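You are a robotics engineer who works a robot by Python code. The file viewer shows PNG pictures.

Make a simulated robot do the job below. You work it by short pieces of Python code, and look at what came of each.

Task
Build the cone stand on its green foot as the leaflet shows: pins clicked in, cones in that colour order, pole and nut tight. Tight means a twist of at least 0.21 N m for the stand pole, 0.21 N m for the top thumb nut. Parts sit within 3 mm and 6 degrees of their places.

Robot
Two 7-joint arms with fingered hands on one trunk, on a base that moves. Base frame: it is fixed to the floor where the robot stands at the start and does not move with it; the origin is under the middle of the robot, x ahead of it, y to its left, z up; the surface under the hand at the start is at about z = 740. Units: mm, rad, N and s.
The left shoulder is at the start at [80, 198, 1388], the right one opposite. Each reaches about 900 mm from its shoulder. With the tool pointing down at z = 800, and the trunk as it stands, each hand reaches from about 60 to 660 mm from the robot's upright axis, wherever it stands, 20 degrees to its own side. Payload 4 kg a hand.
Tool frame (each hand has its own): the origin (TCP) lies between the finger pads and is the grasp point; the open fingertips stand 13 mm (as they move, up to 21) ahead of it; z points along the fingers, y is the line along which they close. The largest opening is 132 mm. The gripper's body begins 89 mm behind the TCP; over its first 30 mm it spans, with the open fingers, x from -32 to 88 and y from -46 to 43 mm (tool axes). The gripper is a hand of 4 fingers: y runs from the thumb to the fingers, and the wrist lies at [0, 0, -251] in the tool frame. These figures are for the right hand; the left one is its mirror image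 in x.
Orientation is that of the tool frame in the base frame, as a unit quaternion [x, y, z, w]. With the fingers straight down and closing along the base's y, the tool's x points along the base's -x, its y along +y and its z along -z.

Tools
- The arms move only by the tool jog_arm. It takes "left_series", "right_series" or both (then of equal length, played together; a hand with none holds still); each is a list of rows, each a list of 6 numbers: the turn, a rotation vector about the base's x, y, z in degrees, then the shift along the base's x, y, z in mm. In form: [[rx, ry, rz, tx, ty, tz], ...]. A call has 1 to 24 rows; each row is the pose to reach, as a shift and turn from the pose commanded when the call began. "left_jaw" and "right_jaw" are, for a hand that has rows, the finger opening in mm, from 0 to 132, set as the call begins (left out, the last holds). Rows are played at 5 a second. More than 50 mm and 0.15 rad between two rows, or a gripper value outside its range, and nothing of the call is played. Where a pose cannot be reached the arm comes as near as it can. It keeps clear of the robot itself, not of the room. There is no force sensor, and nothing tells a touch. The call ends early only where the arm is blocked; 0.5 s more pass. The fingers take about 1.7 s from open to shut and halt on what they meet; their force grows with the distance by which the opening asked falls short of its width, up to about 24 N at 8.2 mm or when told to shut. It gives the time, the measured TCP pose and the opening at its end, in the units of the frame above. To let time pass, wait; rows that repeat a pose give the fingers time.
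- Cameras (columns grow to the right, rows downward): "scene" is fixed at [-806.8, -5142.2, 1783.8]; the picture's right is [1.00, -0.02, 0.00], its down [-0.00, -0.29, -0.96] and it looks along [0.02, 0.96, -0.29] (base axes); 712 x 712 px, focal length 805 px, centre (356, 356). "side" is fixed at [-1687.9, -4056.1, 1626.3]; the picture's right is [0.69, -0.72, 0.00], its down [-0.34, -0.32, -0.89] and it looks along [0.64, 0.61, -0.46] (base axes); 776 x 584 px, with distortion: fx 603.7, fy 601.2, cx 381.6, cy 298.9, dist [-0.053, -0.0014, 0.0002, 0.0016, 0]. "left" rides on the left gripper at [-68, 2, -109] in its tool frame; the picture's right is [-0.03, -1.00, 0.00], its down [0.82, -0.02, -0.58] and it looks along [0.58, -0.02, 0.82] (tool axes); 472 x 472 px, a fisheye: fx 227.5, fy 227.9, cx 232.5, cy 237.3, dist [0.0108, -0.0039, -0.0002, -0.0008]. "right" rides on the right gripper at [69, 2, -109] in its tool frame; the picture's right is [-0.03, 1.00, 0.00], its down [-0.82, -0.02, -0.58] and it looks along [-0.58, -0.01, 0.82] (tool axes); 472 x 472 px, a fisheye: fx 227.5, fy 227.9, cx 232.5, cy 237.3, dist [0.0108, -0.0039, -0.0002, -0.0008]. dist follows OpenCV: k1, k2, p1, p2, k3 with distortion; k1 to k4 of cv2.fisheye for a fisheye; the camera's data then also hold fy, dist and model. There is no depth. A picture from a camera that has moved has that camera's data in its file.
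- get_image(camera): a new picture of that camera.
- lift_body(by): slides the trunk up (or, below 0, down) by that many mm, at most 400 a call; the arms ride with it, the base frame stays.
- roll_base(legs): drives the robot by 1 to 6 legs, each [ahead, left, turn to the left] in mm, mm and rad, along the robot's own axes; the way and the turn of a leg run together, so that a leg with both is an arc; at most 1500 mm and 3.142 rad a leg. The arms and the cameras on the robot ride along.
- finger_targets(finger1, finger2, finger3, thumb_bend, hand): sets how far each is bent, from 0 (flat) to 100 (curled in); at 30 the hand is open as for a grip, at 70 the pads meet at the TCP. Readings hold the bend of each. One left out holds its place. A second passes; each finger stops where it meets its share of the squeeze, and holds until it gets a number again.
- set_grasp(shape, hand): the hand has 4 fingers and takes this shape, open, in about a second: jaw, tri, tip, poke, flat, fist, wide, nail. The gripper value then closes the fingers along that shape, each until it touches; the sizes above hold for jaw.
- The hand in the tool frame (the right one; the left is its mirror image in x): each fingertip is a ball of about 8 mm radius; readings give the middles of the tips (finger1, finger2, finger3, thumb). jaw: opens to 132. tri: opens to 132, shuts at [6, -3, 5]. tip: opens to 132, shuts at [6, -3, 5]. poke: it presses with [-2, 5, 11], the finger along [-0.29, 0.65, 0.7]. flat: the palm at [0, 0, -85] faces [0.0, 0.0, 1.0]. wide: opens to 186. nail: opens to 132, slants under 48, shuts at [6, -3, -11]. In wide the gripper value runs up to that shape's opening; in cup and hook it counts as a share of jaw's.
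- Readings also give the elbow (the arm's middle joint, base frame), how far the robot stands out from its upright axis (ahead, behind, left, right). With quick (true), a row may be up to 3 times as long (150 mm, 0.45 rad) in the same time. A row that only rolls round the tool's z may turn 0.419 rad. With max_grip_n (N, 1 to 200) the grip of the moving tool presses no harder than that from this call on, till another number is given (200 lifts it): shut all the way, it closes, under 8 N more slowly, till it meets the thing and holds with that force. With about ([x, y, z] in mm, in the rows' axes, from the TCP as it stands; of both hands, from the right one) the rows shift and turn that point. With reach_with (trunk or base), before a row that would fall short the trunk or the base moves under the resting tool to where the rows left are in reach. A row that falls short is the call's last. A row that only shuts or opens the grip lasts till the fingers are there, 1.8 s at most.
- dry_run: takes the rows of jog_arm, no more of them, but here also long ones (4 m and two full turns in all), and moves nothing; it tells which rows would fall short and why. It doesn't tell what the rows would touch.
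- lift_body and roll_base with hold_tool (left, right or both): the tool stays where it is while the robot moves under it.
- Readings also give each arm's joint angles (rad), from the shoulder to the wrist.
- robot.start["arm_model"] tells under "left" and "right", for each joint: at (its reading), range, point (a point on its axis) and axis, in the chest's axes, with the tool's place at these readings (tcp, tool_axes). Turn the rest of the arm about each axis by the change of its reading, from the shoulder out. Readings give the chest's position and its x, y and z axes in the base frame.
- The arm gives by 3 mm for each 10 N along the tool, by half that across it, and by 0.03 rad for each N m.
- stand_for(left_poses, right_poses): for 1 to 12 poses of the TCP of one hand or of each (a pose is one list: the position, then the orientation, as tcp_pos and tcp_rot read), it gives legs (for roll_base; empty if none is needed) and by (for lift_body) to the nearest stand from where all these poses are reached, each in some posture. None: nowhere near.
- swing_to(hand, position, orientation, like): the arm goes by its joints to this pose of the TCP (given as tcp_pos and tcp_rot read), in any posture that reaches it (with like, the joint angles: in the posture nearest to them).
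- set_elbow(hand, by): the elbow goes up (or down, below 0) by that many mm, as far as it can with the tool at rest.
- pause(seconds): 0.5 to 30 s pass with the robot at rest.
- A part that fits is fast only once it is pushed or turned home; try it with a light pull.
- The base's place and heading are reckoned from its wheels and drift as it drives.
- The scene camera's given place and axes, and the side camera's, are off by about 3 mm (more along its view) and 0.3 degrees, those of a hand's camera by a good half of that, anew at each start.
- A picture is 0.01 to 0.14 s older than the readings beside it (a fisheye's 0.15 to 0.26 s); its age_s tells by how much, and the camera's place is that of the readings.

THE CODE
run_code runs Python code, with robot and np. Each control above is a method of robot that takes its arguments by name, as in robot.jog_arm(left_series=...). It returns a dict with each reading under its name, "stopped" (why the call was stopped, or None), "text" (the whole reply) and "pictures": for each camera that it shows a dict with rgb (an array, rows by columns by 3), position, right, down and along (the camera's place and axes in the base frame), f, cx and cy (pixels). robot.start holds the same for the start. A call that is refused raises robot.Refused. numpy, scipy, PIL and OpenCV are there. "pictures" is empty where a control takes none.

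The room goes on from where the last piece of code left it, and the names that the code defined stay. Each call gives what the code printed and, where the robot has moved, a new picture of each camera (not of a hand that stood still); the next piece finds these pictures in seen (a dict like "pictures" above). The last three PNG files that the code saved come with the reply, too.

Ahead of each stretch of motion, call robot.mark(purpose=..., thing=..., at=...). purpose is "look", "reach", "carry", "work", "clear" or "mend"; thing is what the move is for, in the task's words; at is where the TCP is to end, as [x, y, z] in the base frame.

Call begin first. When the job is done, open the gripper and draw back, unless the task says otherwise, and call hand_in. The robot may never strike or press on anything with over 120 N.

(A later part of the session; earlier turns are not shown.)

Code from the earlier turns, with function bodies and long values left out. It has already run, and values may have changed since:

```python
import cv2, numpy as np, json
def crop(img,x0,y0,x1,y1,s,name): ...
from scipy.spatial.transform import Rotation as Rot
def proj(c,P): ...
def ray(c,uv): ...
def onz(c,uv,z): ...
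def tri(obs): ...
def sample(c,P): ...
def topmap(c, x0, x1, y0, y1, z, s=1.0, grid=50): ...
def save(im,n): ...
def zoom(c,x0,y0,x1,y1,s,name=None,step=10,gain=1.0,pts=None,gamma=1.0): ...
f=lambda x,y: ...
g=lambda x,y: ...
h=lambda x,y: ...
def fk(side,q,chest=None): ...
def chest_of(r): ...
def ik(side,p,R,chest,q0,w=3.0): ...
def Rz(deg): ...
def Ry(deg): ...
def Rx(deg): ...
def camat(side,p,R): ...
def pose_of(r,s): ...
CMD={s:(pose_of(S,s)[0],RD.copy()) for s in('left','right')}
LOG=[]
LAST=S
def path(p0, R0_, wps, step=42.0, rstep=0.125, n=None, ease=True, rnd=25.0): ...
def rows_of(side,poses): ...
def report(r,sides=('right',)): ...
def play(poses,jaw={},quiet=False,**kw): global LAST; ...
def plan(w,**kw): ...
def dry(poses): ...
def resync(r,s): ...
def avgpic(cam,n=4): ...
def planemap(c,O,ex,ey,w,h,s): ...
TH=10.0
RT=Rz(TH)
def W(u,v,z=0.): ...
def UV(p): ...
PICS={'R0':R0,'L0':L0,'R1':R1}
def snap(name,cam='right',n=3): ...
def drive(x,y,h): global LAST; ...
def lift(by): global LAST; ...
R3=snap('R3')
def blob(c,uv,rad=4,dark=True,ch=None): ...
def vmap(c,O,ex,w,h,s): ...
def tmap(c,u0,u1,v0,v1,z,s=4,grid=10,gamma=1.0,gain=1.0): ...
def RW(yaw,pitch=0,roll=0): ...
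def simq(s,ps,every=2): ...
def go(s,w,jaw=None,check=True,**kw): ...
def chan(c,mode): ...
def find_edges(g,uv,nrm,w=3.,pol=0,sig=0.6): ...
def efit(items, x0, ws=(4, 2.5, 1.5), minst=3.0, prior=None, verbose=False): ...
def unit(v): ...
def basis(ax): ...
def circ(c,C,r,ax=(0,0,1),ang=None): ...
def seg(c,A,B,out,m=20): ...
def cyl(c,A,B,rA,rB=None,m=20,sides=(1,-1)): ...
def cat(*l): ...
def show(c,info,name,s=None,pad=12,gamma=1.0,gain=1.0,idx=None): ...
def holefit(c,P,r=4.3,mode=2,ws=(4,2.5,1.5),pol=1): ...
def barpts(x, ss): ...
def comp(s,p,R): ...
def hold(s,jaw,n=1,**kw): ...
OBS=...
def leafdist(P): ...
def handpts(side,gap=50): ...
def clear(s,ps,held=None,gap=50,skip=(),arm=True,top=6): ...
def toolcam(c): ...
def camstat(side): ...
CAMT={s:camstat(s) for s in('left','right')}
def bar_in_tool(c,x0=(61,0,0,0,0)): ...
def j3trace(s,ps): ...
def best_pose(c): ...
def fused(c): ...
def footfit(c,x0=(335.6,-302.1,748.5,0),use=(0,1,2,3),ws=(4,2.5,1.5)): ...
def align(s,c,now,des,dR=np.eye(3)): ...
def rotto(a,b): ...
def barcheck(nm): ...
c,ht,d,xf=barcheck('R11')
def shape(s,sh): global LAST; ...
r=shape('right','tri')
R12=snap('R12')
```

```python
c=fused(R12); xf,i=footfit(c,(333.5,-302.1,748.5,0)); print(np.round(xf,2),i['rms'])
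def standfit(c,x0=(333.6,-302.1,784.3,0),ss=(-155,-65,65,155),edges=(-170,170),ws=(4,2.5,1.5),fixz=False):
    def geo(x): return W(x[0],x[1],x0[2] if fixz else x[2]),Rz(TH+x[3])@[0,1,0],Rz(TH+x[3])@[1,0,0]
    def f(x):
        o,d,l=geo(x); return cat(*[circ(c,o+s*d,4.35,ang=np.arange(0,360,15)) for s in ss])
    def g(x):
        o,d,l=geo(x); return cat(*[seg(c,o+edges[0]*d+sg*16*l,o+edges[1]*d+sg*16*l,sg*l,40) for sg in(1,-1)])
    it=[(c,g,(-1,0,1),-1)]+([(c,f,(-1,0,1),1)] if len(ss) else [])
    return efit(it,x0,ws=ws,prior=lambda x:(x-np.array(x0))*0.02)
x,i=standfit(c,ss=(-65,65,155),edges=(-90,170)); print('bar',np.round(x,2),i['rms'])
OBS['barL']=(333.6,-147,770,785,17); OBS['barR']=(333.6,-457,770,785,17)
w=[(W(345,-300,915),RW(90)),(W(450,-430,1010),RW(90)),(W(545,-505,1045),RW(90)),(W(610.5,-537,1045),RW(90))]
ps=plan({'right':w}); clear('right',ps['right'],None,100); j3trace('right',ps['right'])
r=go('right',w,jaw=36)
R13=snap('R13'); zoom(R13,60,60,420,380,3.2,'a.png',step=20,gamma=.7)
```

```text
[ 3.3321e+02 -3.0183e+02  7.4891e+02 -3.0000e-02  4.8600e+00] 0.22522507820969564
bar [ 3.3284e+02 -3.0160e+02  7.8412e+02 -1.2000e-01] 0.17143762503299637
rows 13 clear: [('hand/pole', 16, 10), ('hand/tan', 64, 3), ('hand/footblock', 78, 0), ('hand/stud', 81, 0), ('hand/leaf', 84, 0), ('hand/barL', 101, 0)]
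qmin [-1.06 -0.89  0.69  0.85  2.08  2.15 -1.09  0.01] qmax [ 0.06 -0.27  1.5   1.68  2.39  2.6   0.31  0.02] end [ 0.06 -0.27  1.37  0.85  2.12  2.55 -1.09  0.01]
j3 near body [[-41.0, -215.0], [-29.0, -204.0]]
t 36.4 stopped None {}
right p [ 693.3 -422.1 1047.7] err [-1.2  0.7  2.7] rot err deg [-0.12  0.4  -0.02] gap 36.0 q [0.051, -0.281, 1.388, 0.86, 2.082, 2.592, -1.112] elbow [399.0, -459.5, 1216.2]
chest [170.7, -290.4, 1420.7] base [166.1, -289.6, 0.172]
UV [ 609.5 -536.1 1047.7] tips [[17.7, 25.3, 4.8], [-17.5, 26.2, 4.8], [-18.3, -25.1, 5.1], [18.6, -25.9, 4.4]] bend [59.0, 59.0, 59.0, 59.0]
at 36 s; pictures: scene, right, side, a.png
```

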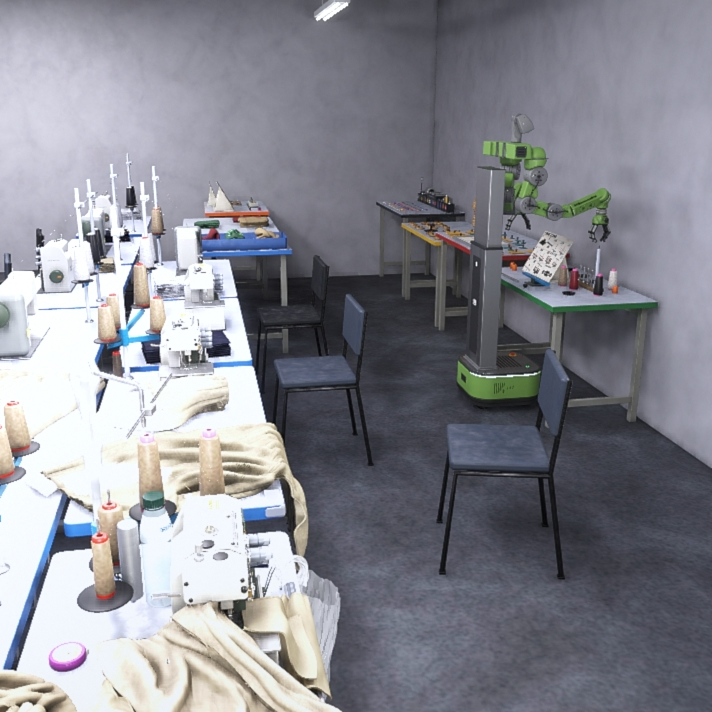

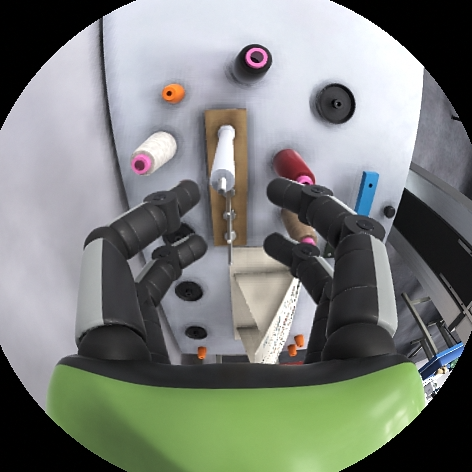

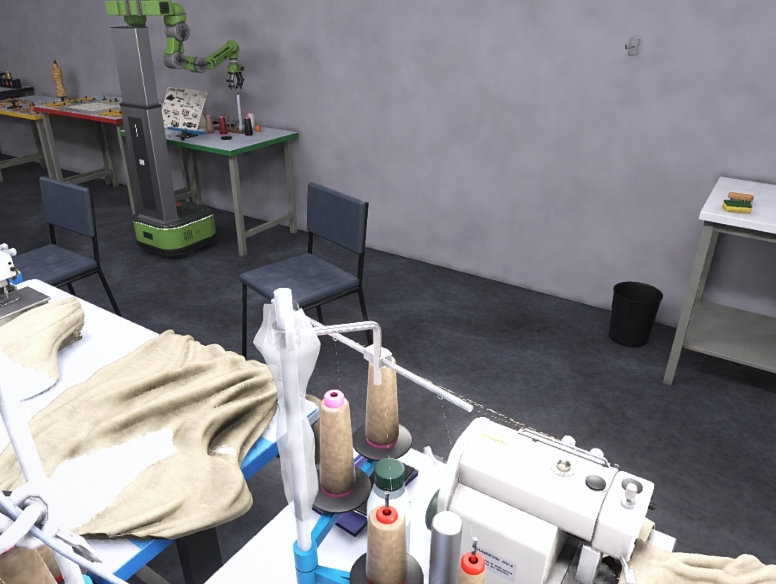

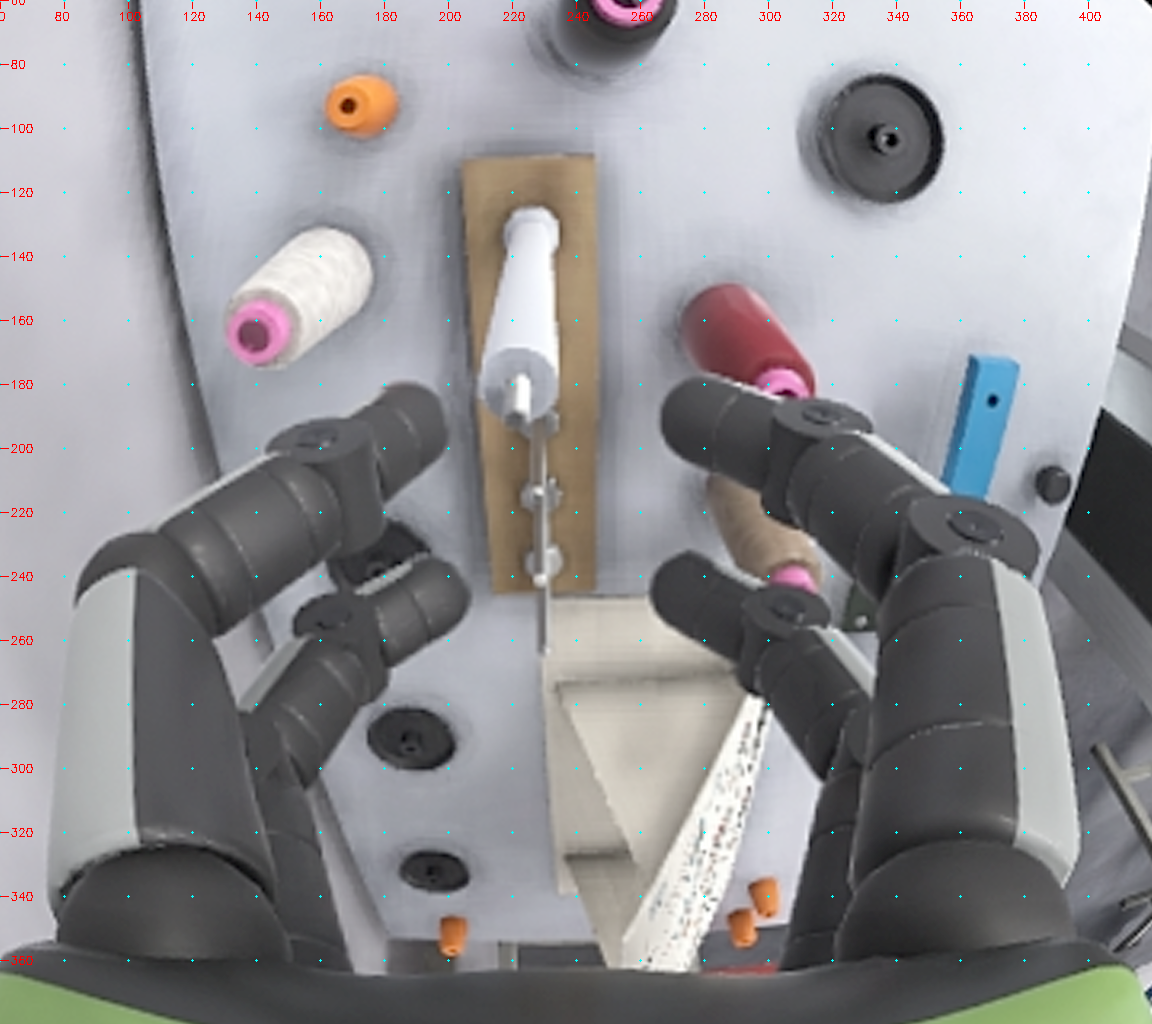

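```python
c13=fused(R13); c3=fused(R3)
print(tri([(c13,(222.2,180.5)),(c3,(213,354))])[1],np.round(UV(tri([(c13,(222.2,180.5)),(c3,(213,354))])[0]),1))
def pm(x): return W(x[0],x[1],790),W(x[2],x[3],x[4])
def f13(x):
    A,B=pm(x); return cyl(c13,A+(B-A)*.1,B,x[5])
def f3(x):
    A,B=pm(x); return cyl(c3,A+(B-A)*.05,A+(B-A)*.98,x[5])
def t13(x): return circ(c13,pm(x)[1],x[5],ang=np.arange(0,360,12))
def t3(x): return circ(c3,pm(x)[1],x[5],ang=np.r_[-60:-20:8,20:61:8])
x,i=efit([(c13,f13,2,-1),(c3,f3,None,0),(c13,t13,None,0),(c3,t3,None,0)],[613,-543,614,-543,997,9],ws=(3,2,1.5)); print(np.round(x,2),i['rms'],i['n'])
show(c13,i,'a.png',idx=(0,2),pad=25); show(c3,i,'b.png',idx=(1,3))
```

```text
[array([ 0.06, -0.22]), array([0.17, 0.08])] [ 617.1 -543.2  994.1]
[ 618.63 -543.95  617.12 -543.46  994.47    9.59] 0.33036098071260517 [35, 38, 23, 7]
at 36 s; pictures: a.png, b.png
```

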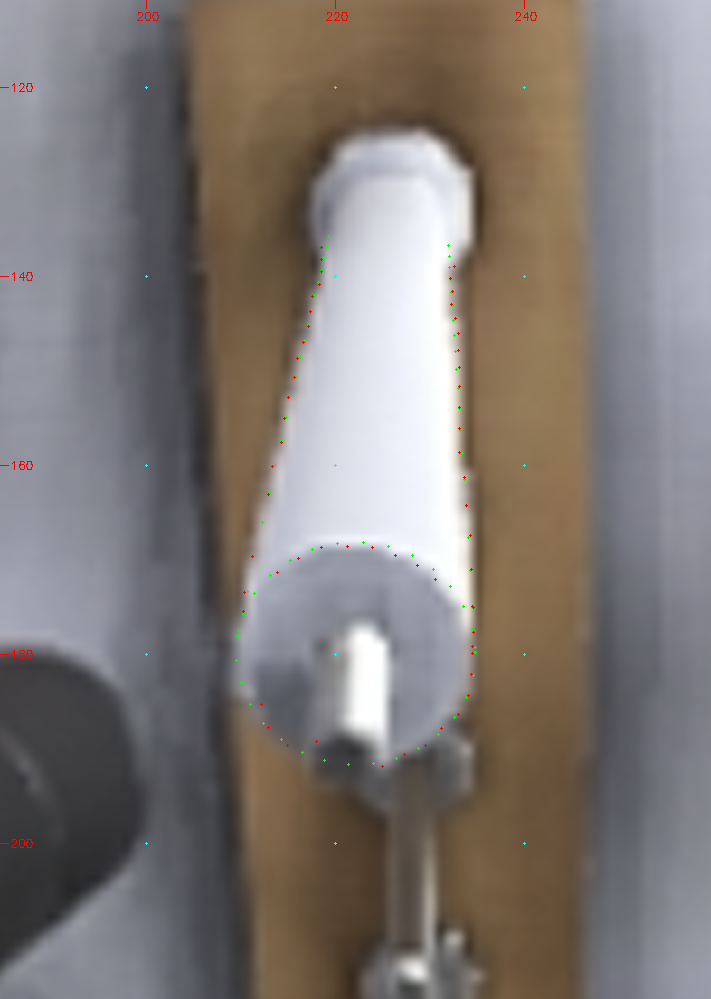

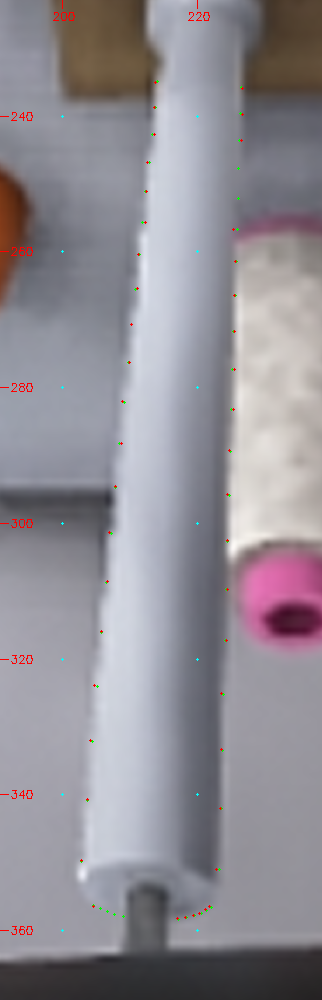

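```python
def sphere(c,C,r,ang):
    v=np.asarray(C,float)-c['position']; D=np.linalg.norm(v); w=v/D; a=unit(np.asarray(c['right'])-(np.asarray(c['right'])@w)*w); b=np.cross(w,a)
    ang=np.radians(np.asarray(ang,float)); d=np.cos(ang)[:,None]*a+np.sin(ang)[:,None]*b
    rr=r*D/np.sqrt(D*D-r*r); uv=proj(c,C+rr*d); return uv,unit(proj(c,C+(rr+.05)*d)-uv)
def tipfit(c,gap,side='right'):
    ct=toolcam(c); out=[]
    for sx in(18,-18):
        for sy in(1,-1):
            C=np.array([sx,sy*(gap/2+8),5.]); rightside=proj(ct,C)[0]>235
            ang=np.arange(130,285,8) if rightside else np.arange(-105,50,8)
            x,i=efit([(ct,lambda x:sphere(ct,[x[0],x[1],5],x[2],ang),None,1)],[C[0],C[1],8],ws=(4,2.5,1.5)); out.append(np.r_[x,i['rms']])
    return np.array(out)
for nm,gp in(('R4',52),('R13',36)):
    o=tipfit(PICS[nm],gp); print(nm,np.round(o,2).tolist(),'mid+x',np.round(o[:2,:2].mean(0),2),'mid-x',np.round(o[2:,:2].mean(0),2))
```

```text
R4 [[18.36, 35.11, 7.74, 0.15], [18.23, -33.14, 7.97, 0.18], [-18.41, 35.42, 8.04, 0.18], [-18.38, -32.67, 8.0, 0.22]] mid+x [18.29  0.99] mid-x [-18.39   1.38]
R13 [[18.21, 26.56, 7.42, 0.14], [17.9, -25.35, 8.18, 0.44], [-18.71, 27.15, 7.93, 0.24], [-18.65, -24.39, 7.72, 0.39]] mid+x [18.05  0.61] mid-x [-18.68   1.38]
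at 36 s; pictures: none, as the robot has not moved
```

```python
PINCH={'right':np.array([-18.5,1.4,5.])}
def aim(s,c,pt_tool,des,Rdes):
    # command that brings the tool point pt_tool to des with tool orientation Rdes, corrected by the fused pose of picture c
    pc,Rc=CMD[s]; return (np.asarray(des)-Rdes@pt_tool+(pc-c['tp']),(Rc@c['tR'].T)@Rdes)
g1=aim('right',c13,PINCH['right'],W(617.3,-543.5,970),RW(90))
robot.mark(purpose='reach',thing='stand pole',at=g1[0].tolist())
r=go('right',[(g1[0]+[0,0,52],g1[1]),g1],step=22,rnd=12)
R14=snap('R14'); c=fused(R14); ct=toolcam(R14)
def pole_in_tool(c,x0=(-18.5,1.4,-19.5,-18.5,1.4),L=195,ws=(4,2.5,1.5)):
    ct=toolcam(c)
    def geo(x): 
        B=np.array(x[:3]); A=np.array([x[3],x[4],x[2]+L]); return A,B
    def f(x):
        A,B=geo(x); return cyl(ct,B+(A-B)*.25,B+(A-B)*.95,9.55,m=24)
    def f2(x):
        A,B=geo(x); return cyl(ct,B+(A-B)*.005,B+(A-B)*.05,9.55,m=4)
    def t(x):
        A,B=geo(x); return circ(ct,B,9.55,B-A,ang=np.arange(0,360,12))
    return efit([(ct,f,None,0),(ct,f2,None,0),(ct,t,None,0)],x0,ws=ws)
x,i=pole_in_tool(R14); print(np.round(x,2),i['rms'],i['n']); show(R14,i,'a.png',pad=40)
```

```text
t 37.8 stopped None {}
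right p [ 706.3 -444.3  975.5] err [-1.1  2.   3.6] rot err deg [-0.    0.18 -0.17] gap 36.2 q [0.112, -0.201, 1.094, 0.951, 2.283, 2.334, -0.976] elbow [400.8, -467.3, 1178.5]
chest [170.5, -290.4, 1420.7] base [166.1, -289.6, 0.172]
UV [ 618.4 -560.2  975.5] tips [[17.7, 25.3, 4.8], [-17.5, 26.2, 4.8], [-17.6, -26.2, 5.3], [17.4, -25.8, 5.2]] bend [59.0, 59.0, 59.0, 59.0]
[-20.65   4.17 -14.83 -17.83   4.15] 0.26667944402404337 [48, 6, 25]
at 38 s; pictures: scene, right, side, a.png
```

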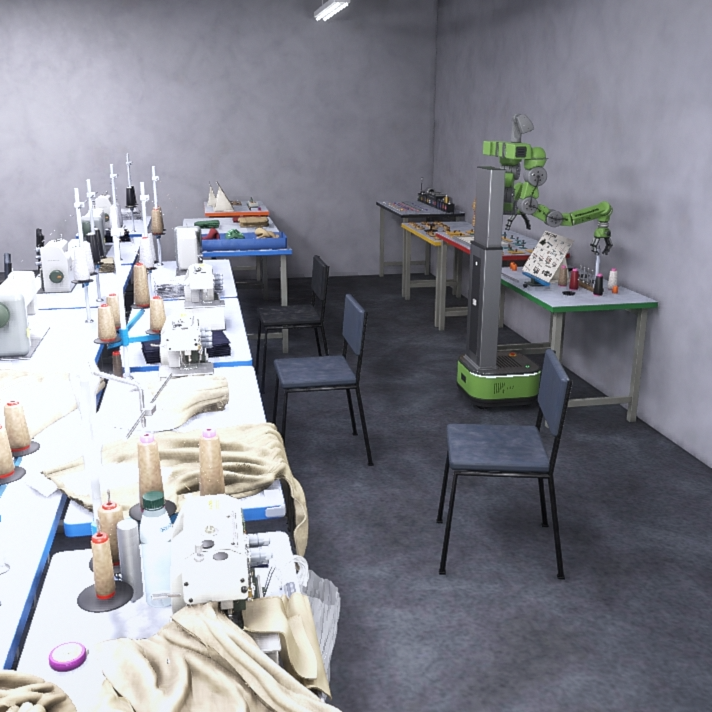

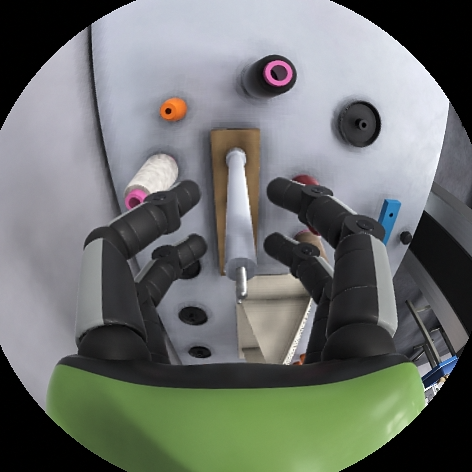

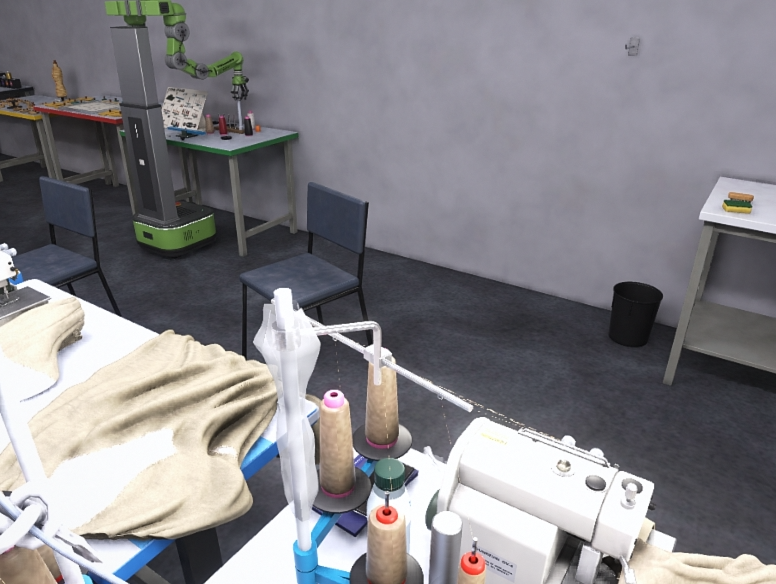

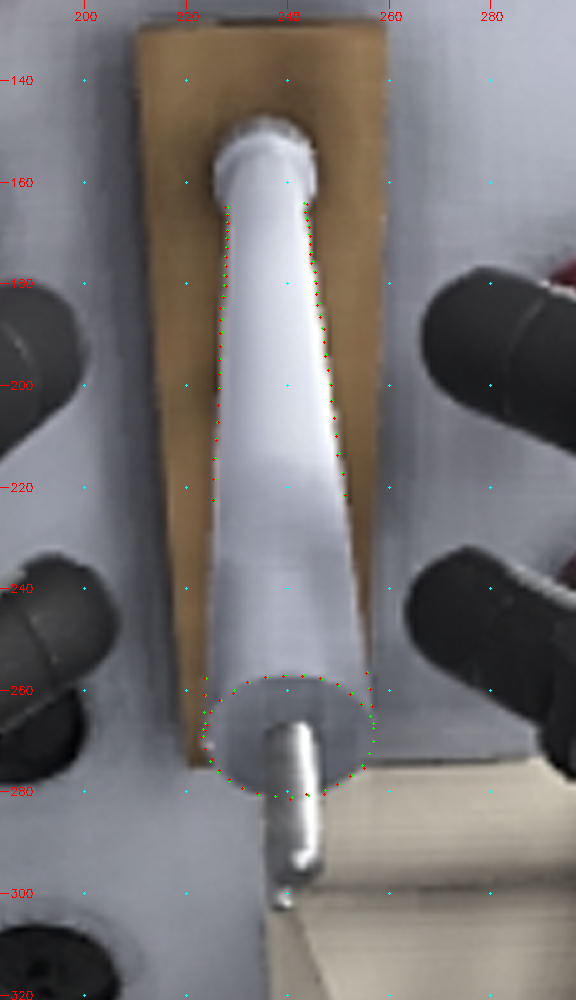

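```python
sh14=proj(ct,x[:3]); 
x13,i13=pole_in_tool(R13,(7,-6,53,7,-6)); sh13=proj(toolcam(R13),x13[:3]); print(np.round(x13,2),sh13,sh14)
p,e=tri([(c13,sh13),(c,sh14)]); print(np.round(UV(p),2),e)
p,e=tri([(c13,sh13),(c,sh14),(c3,(213,354))]); print(np.round(UV(p),2),e)
print('fused tcp13',np.round(UV(c13['tp']),2),'cmd',np.round(UV(R13['cmd'][0]),2),'fused tcp14',np.round(UV(c['tp']),2),'cmd',np.round(UV(R14['cmd'][0]),2))
for cc,sh in((c13,sh13),(c,sh14)): print(np.round(UV(onz(cc,sh,994.5)),2))
```

```text
[ 6.88 -7.54 52.22  8.82 -9.45] [221.82525079 180.50006646] [240.26104645 269.6729678 ]
[ 615.84 -543.47  994.71] [array([ 1.99, -0.36]), array([-2.79,  0.49])]
[ 615.86 -543.31  994.56] [array([ 1.98, -0.23]), array([-2.82,  0.51]), array([-0.11, -0.06])]
fused tcp13 [ 610.09 -536.66 1048.07] cmd [ 610.5 -537.  1045. ] fused tcp14 [ 618.45 -559.8   975.  ] cmd [ 619.11 -562.34  971.93]
[ 617.37 -543.15  994.5 ]
[ 614.33 -543.59  994.5 ]
at 38 s; pictures: none, as the robot has not moved
```

```python
feat={'holder':((168.7,93),(170,109),(184.1,267)),'disc':((337.5,103.5),(363,124),(172.6,100.3)),'black':((256,56.5),(278.5,72),(149.5,210.5))}
obs={}
for k,(a,b,d) in feat.items():
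    rad={'holder':4.5,'disc':3,'black':10}[k]
    a=blob(c13,a,rad); b=blob(c,b,rad); obs[k]=(a,b,d)
    p,e=tri([(c13,a),(c,b),(c3,d)]); print(k,np.round(a,1),np.round(b,1),np.round(UV(p),1),e,[np.round(UV(onz(cc,q,p[2]))[:2],1) for cc,q in((c13,a),(c,b),(c3,d))])
for nm in('R13','R14'):
    cc=PICS[nm]; rd=cc['rd']; t,Rt,_=fk('right',rd['right_joint angles'],chest_of(rd))
    print(nm,'fk',np.round(UV(t),1),'tcp',np.round(UV(rd['right_tcp_pos']),1),'fromcam',np.round(UV(cc['position']-pose_of(rd,'right')[1]@CAMT['right'][0]),1),rd['right_tcp_rot'],np.round(np.degrees(Rot.from_matrix(RT.T@Rt@RW(90).T@RT).as_rotvec()),2),np.round(np.degrees(Rot.from_matrix(RT.T@fused(cc)['tR']@RW(90).T@RT).as_rotvec()),2))
save(np.hstack([tmap(cc,570,660,-600,-480,762,5) for cc in(c13,c)]),'a.png')
```

```text
holder [168.7  93. ] [167.8 110.7] [ 703.8 -617.8  779.3] [array([1.79, 0.86]), array([-1.87, -1.44]), array([0.27, 0.24])] [array([ 706.6, -619.7]), array([ 701.5, -615.5]), array([ 703.2, -618.3])]
disc [338.6 103.7] [363.5 124.7] [ 417.6 -603.1  755.2] [array([0.15, 1.08]), array([ 0.29, -1.49]), array([0.37, 0.37])] [array([ 418.1, -605. ]), array([ 417.8, -600.6]), array([ 417. , -603.5])]
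black [252.  63.] [278.2  72.5] [ 570.7 -655.9  796.6] [array([4.25, 1.62]), array([-6.69,  1.94]), array([-3.62, -0.2 ])] [array([ 576.9, -658.3]), array([ 562.7, -658.8]), array([ 571.4, -650. ])]
R13 fk [ 607.7 -536.3 1050. ] tcp [ 609.5 -536.1 1047.7] fromcam [ 610.6 -537.1 1048.5] [0.766, -0.643, -0.002, 0.003] [-0.13  0.19 -0.05] [-0.12  0.36  0.01]
R14 fk [ 615.2 -560.8  975.7] tcp [ 618.4 -560.2  975.5] fromcam [ 618.4 -559.4  974.5] [0.765, -0.644, 0.0, -0.002] [ 0.24 -0.16 -0.11] [ 0.15 -0.25 -0.12]
at 38 s; pictures: a.png
```

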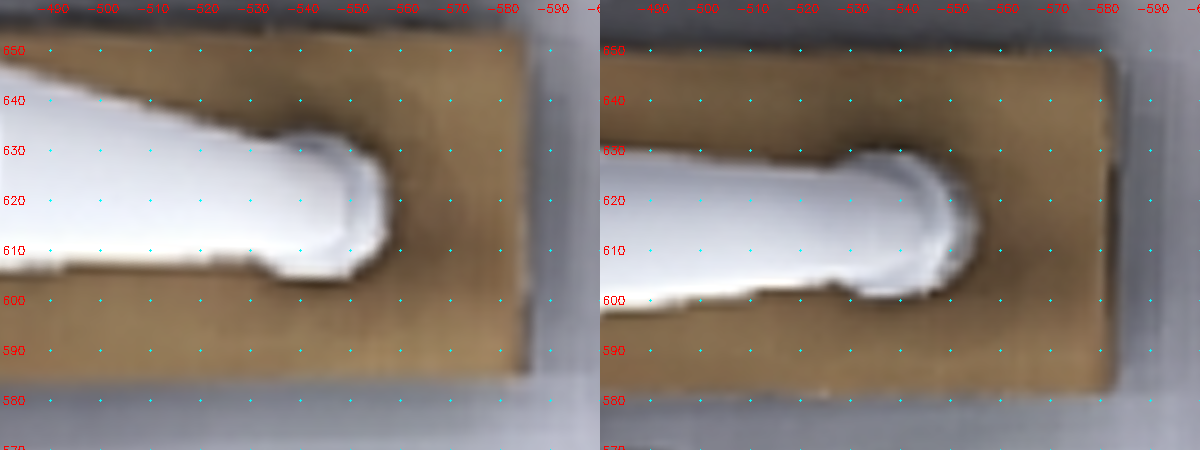

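```python
for k in range(3):
    rr=robot.get_image(camera='right'); cc=rr['pictures']['right']; cc['side']='right'
    x,i=pole_in_tool(cc,(-20.6,4.2,-14.8,-17.8,4.1)); print(rr.get('time'),cc['age_s'],cc['position'],np.round(x,2),np.round(proj(toolcam(cc),x[:3]),2))
print(rr['text'])
cc=dict(seen['right']); cc['side']='right'; x,i=pole_in_tool(cc,(-20.6,4.2,-14.8,-17.8,4.1)); print(cc['age_s'],np.round(x,2))
```

```text
None 0.234 [ 715.6 -511.8 1083.3] [-20.6    4.21 -14.84 -17.76   4.12] [240.32 269.62]
None 0.234 [ 715.6 -511.8 1083.3] [-20.64   4.21 -14.81 -17.71   4.11] [240.33 269.63]
None 0.234 [ 715.6 -511.8 1083.3] [-20.67   4.22 -14.78 -17.74   4.11] [240.34 269.62]
taken
0.234 [-20.61   4.2  -14.84 -17.75   4.12]
at 38 s; pictures: none, as the robot has not moved
```

```python
def settle():
    global LAST
    r=robot.pause(seconds=0.5); LAST=r; r['cmd']=dict(CMD); return r
settle(); R15=snap('R15'); c=fused(R15)
x,i=pole_in_tool(R15,(-19,4.2,-17,-17.8,4.1),ws=(6,3,1.5)); print(R15['age_s'],np.round(x,2),np.round(proj(toolcam(R15),x[:3]),2),i['rms'])
report(LAST); print(np.round(UV(c['tp']),2),np.round(UV(c['tp']+c['tR']@x[:3]),2))
```

```text
0.242 [-19.7    3.92 -20.34 -16.82   4.59] [240.06 275.32] 0.29929759865695227
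t 38.3 stopped None {}
right p [ 705.9 -445.9  973.2] err [-1.5  0.4  1.3] rot err deg [-0.08  0.09 -0.17] gap 36.2 q [0.112, -0.202, 1.093, 0.955, 2.285, 2.328, -0.974] elbow [398.3, -462.8, 1179.5]
chest [170.2, -290.4, 1420.6] base [166.1, -289.6, 0.172]
[ 618.18 -561.35  974.13] [ 614.21 -541.69  994.5 ]
at 38 s; pictures: scene, side
```

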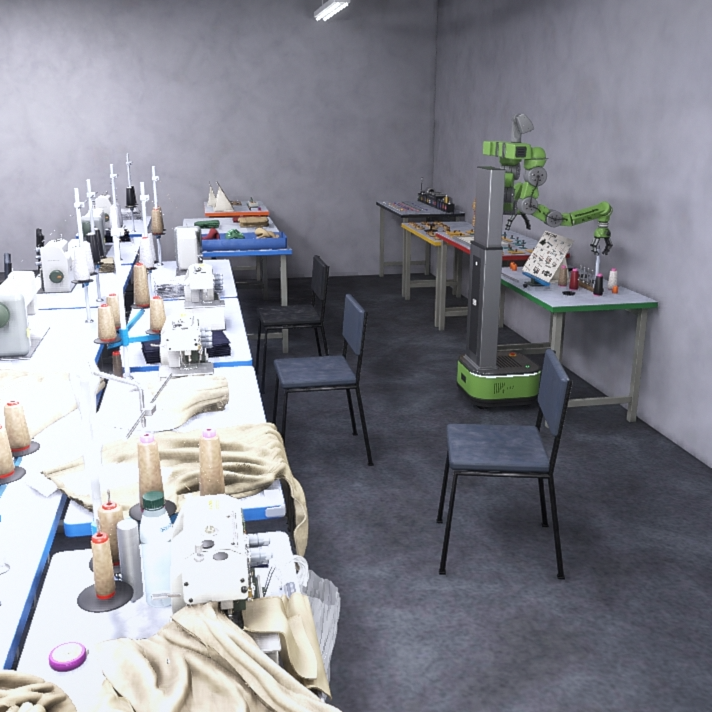

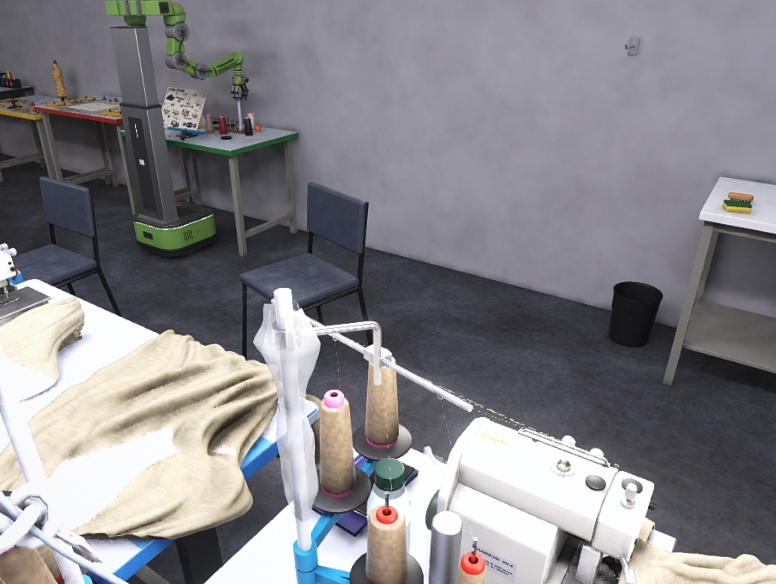

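```python
def look(name,cam='right',n=3):
    settle(); return fused(snap(name,cam,n))
def nudge_tool(s,d,**kw):
    p,R=CMD[s]; return go(s,[(p+R@np.asarray(d,float),R)],check=False,**kw)
nudge_tool('right',[-0.8,2.6,0])
r=hold('right',0)
c=look('R16'); print(LAST['right_fingertips'],LAST['right_finger_gap'],LAST['right_bend'])
x,i=pole_in_tool(c,(-18.8,1.4,-20,-16,1.8)); print(np.round(x,2),i['rms']); zoom(c,170,130,310,320,6,'a.png',gamma=.7)
```

```text
t 38.8 stopped None {}
right p [ 704.  -446.   974.6] err [-0.7 -0.   2.7] rot err deg [-0.08  0.09 -0.01] gap 36.2 q [0.112, -0.215, 1.101, 0.963, 2.281, 2.334, -0.977] elbow [396.7, -462.5, 1179.3]
chest [171.1, -290.0, 1419.3] base [166.1, -289.6, 0.172]
UV [ 615.9 -561.5  974.6] tips [[17.7, 25.3, 4.8], [-17.5, 26.2, 4.8], [-17.6, -26.2, 5.3], [17.4, -25.8, 5.2]] bend [59.0, 59.0, 59.0, 59.0]
t 40.9 stopped None {}
right p [ 703.7 -445.8  972.4] err [-1.   0.2  0.5] rot err deg [-0.    0.18 -0.17] gap 5.6 q [0.11, -0.215, 1.098, 0.963, 2.281, 2.332, -0.974] elbow [396.7, -462.5, 1179.3]
chest [171.6, -290.1, 1419.3] base [166.1, -289.6, 0.172]
tips [[18.2, 3.4, 4.1], [-17.4, 14.8, 5.1], [-18.4, -14.1, 4.0], [19.0, -4.8, 4.1]] bend [72.0, 66.0, 67.0, 71.0]
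[[18.2, 3.4, 4.1], [-17.9, 15.0, 3.9], [-18.4, -14.1, 4.0], [19.0, -4.8, 4.1]] 5.5 [72.0, 66.0, 67.0, 71.0]
[-19.79   1.51 -21.92 -17.12   2.17] 0.42379427348796095
at 41 s; pictures: scene, right, side, a.png
```

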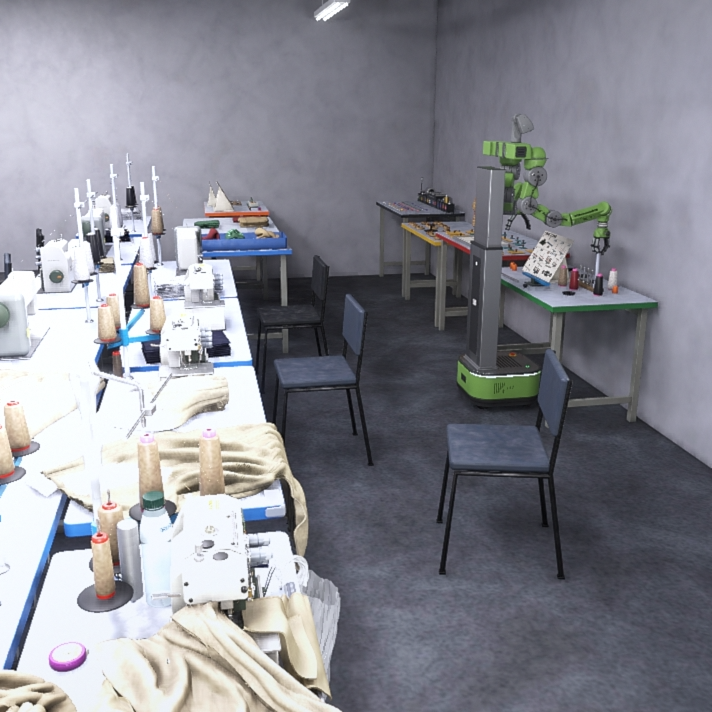

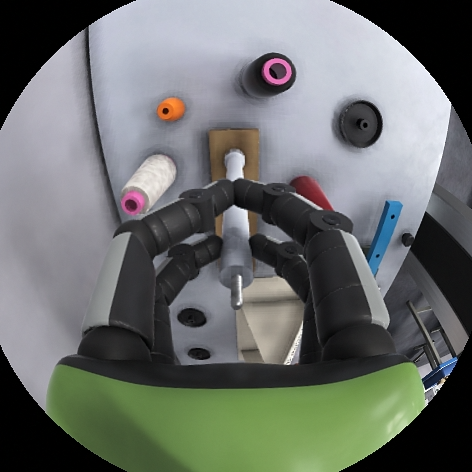

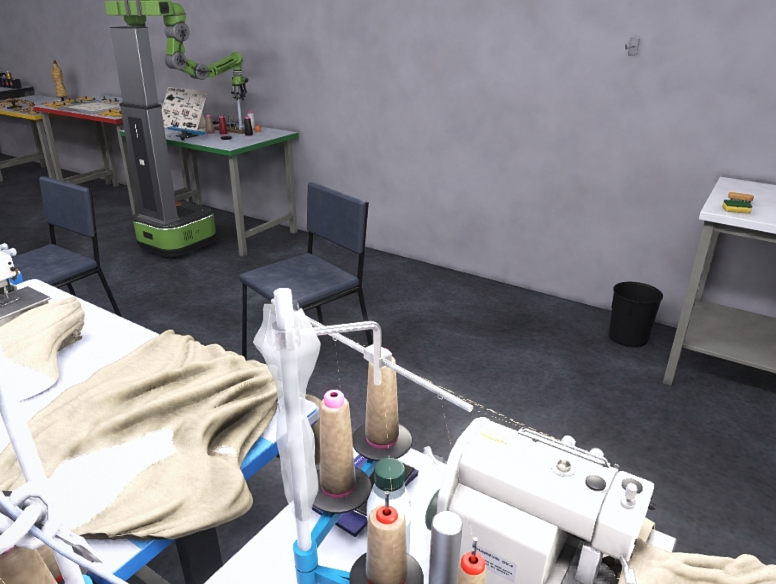

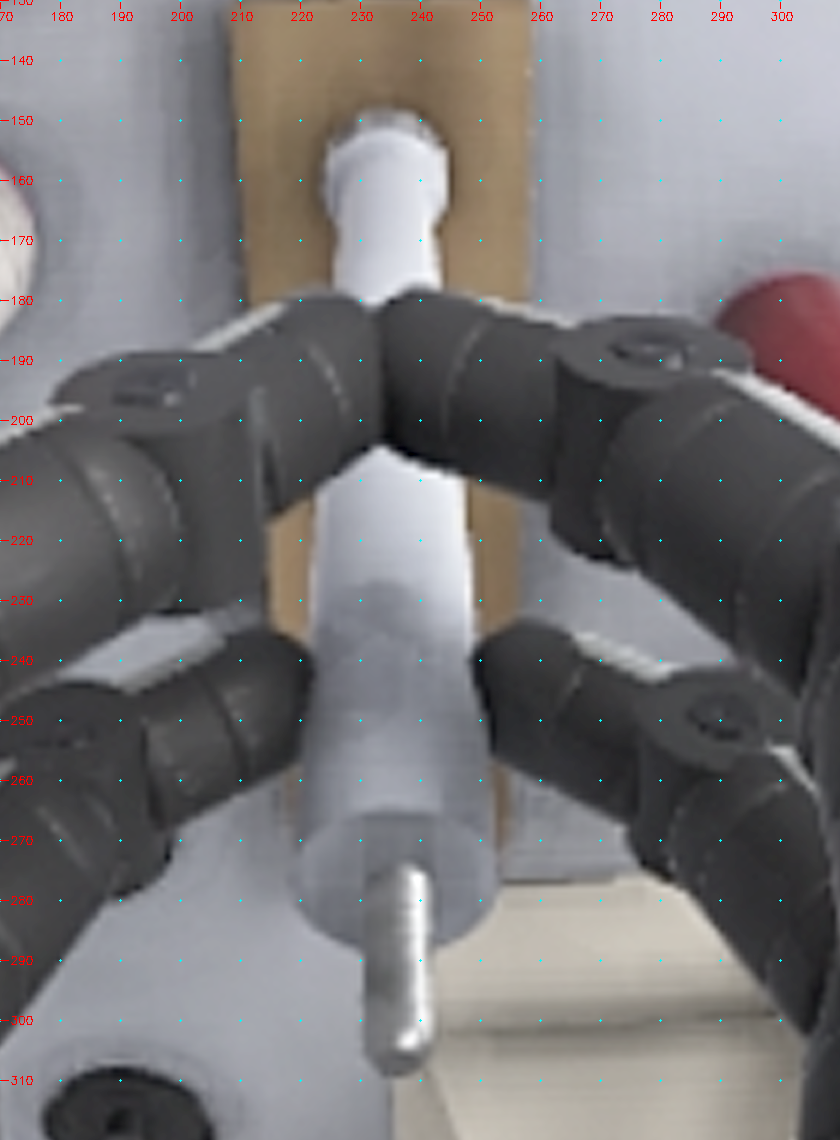

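```python
robot.mark(purpose='carry',thing='stand pole',at=W(333,-302,1030).tolist())
p,R=CMD['right']; r=go('right',[(p+[0,0,60],R)],step=14)
c=look('R17'); print(LAST['right_fingertips'])
def pole_in_tool(c,x0=(-19.5,1.4,-21.5,-17,2),L=195,ws=(4,2.5,1.5),spans=((.2,.3),(.68,.95))):
    ct=toolcam(c)
    def geo(x): 
        B=np.array(x[:3]); A=np.array([x[3],x[4],x[2]+L]); return A,B
    def f(x):
        A,B=geo(x); return cat(*[cyl(ct,B+(A-B)*a,B+(A-B)*b,9.55,m=12) for a,b in spans])
    def f2(x):
        A,B=geo(x); return cyl(ct,B+(A-B)*.005,B+(A-B)*.05,9.55,m=4)
    def t(x):
        A,B=geo(x); return circ(ct,B,9.55,B-A,ang=np.arange(0,360,12))
    return efit([(ct,f,None,0),(ct,f2,None,0),(ct,t,None,0)],x0,ws=ws)
x,i=pole_in_tool(c); print(np.round(x,2),i['rms']); show(c,i,'a.png',pad=30,gamma=.8); zoom(c,210,125,260,185,18,'b.png',step=5)
```

```text
t 43.1 stopped None {}
right p [ 703.7 -446.  1033.6] err [-1.  -0.   1.7] rot err deg [-0.15  0.01 -0.17] gap 5.5 q [0.112, -0.246, 1.306, 0.892, 2.135, 2.532, -1.122] elbow [406.5, -463.1, 1208.0]
chest [171.6, -290.0, 1419.3] base [166.1, -289.6, 0.172]
UV [ 615.6 -561.4 1033.6] tips [[18.2, 3.4, 4.1], [-17.9, 15.0, 3.9], [-18.4, -14.1, 4.0], [19.0, -4.8, 4.1]] bend [72.0, 66.0, 67.0, 71.0]
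[[18.2, 3.4, 4.1], [-17.9, 15.0, 3.9], [-18.4, -14.1, 4.0], [19.0, -4.8, 4.1]]
[-19.76   1.57 -22.04 -17.59   2.13] 0.3015733287280788
at 44 s; pictures: scene, right, side, a.png, b.png
```

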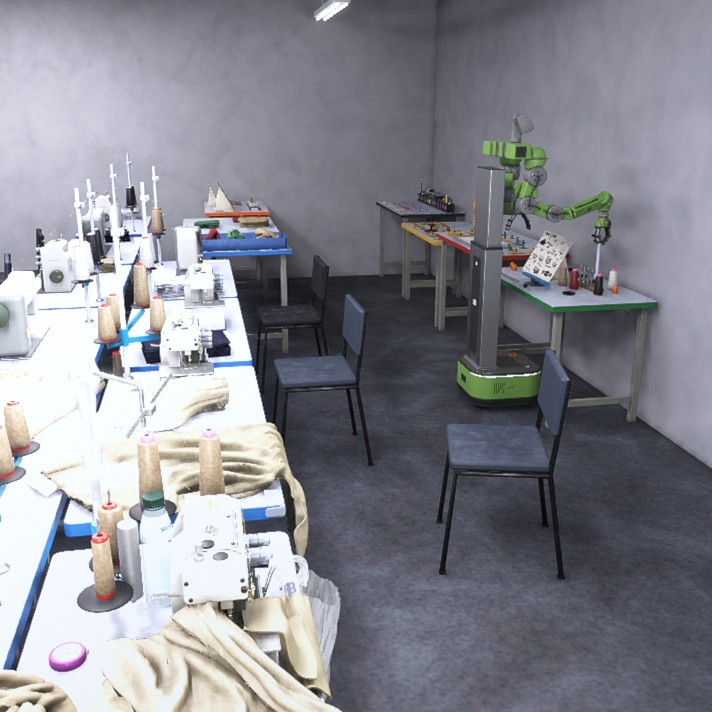

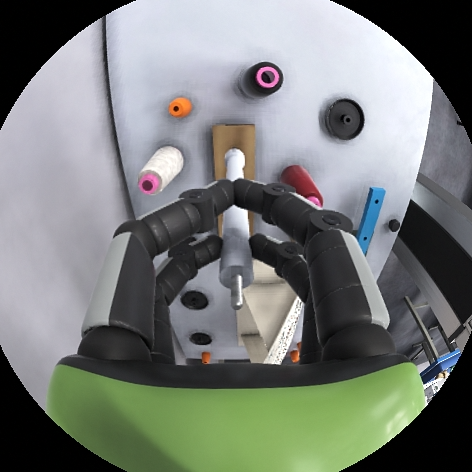

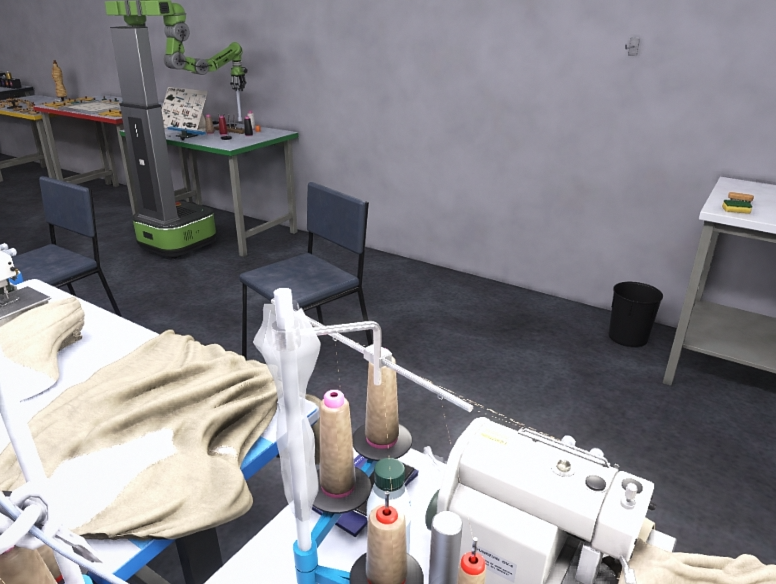

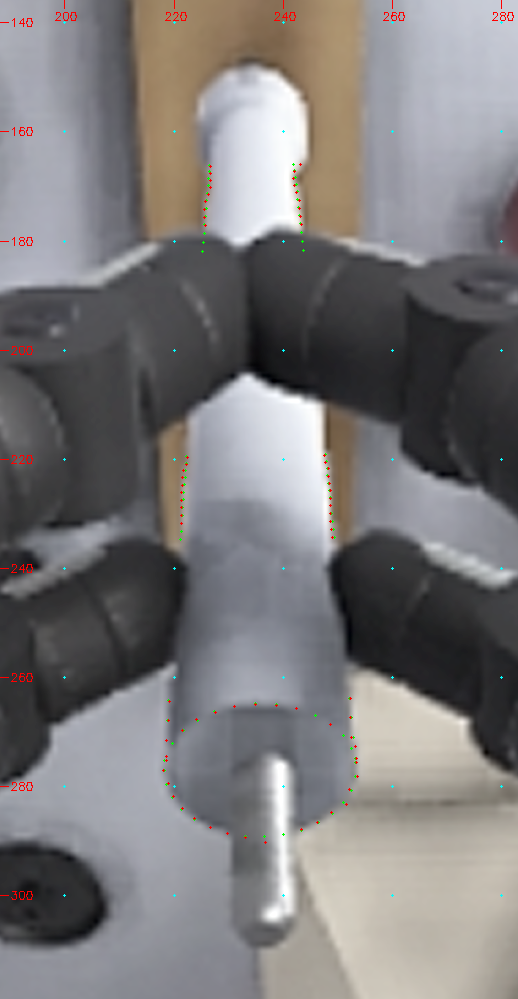

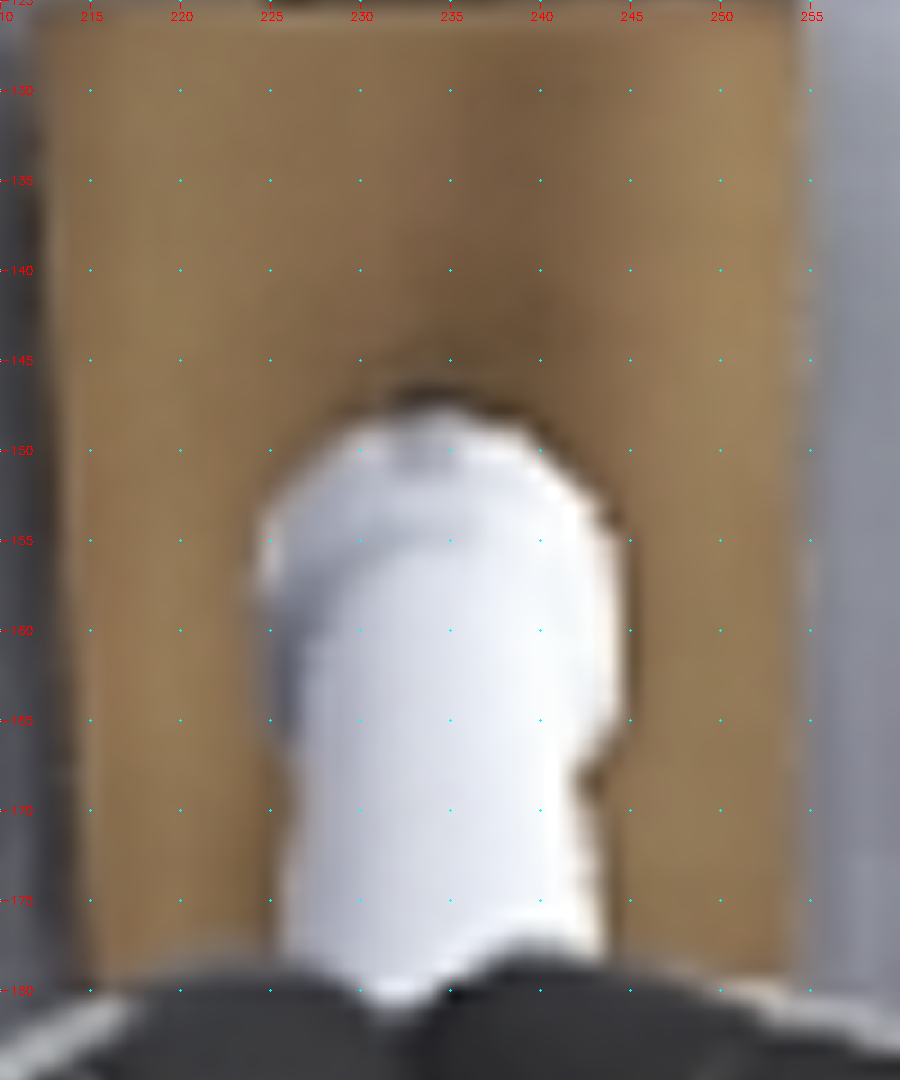

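```python
def drive(x,y,h):
    global LAST
    cp0,cR0=chest_of(LAST); h0=np.arctan2(cR0[1,0],cR0[0,0]); d=Rz(-np.degrees(h0))[:2,:2]@np.array([x-cp0[0],y-cp0[1]]); th=h-h0
    if abs(th)<0.012: th=0.0
    V=np.eye(2) if abs(th)<1e-6 else np.array([[np.sin(th),-(1-np.cos(th))],[1-np.cos(th),np.sin(th)]])/th
    a=np.linalg.solve(V,d); r=robot.roll_base(legs=[[float(a[0]),float(a[1]),float(th)]])
    cp1,cR1=chest_of(r); h1=np.arctan2(cR1[1,0],cR1[0,0]); Rr=Rz(np.degrees(h1-h0))
    for s in CMD: CMD[s]=(Rr@(CMD[s][0]-cp0)+cp1,Rr@CMD[s][1])
    LAST=r; r['cmd']=dict(CMD); LOG.append(r); report(r,('left','right')); print('chest UV',np.round(UV(cp1),1)); return r
p,R=CMD['right']; r=go('right',[(p+W(-6,0,58),R)],step=30)
if r is not None and not r['stopped']:
    b=W(40,-200); r=drive(b[0],b[1],np.radians(TH))
```

```text
t 44.7 stopped None {}
right p [ 696.2 -445.1 1091.2] err [-2.5  1.9  1.3] rot err deg [-0.08  0.09 -0.01] gap 5.5 q [0.11, -0.288, 1.552, 0.757, 1.99, 2.705, -1.265] elbow [403.2, -464.0, 1240.7]
chest [171.4, -290.0, 1419.3] base [166.1, -289.6, 0.172]
UV [ 608.3 -559.2 1091.2] tips [[18.2, 3.4, 4.1], [-17.9, 15.0, 3.9], [-18.4, -14.1, 4.0], [19.0, -4.8, 4.1]] bend [72.0, 66.0, 67.0, 71.0]
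t 49.3 stopped None {}
left p [ 253.6  333.  1024. ] err [ 2.8  0.5 -3.3] rot err deg [-0.25  0.06  0.02] gap 131.7 q [0.983, -0.634, 1.421, 1.182, 2.086, 2.588, -2.04] elbow [134.6, 58.9, 1189.8]
right p [ 598.6 -342.5 1092.6] err [-0.   0.7  1.4] rot err deg [-0.3  -0.17 -0.12] gap 5.5 q [0.112, -0.29, 1.555, 0.756, 1.99, 2.707, -1.267] elbow [312.0, -363.3, 1244.5]
chest [71.0, -187.2, 1420.6] base [74.9, -192.7, 0.173]
chest UV [  37.4 -196.7 1420.6]
at 49 s; pictures: scene, right, left, side
```

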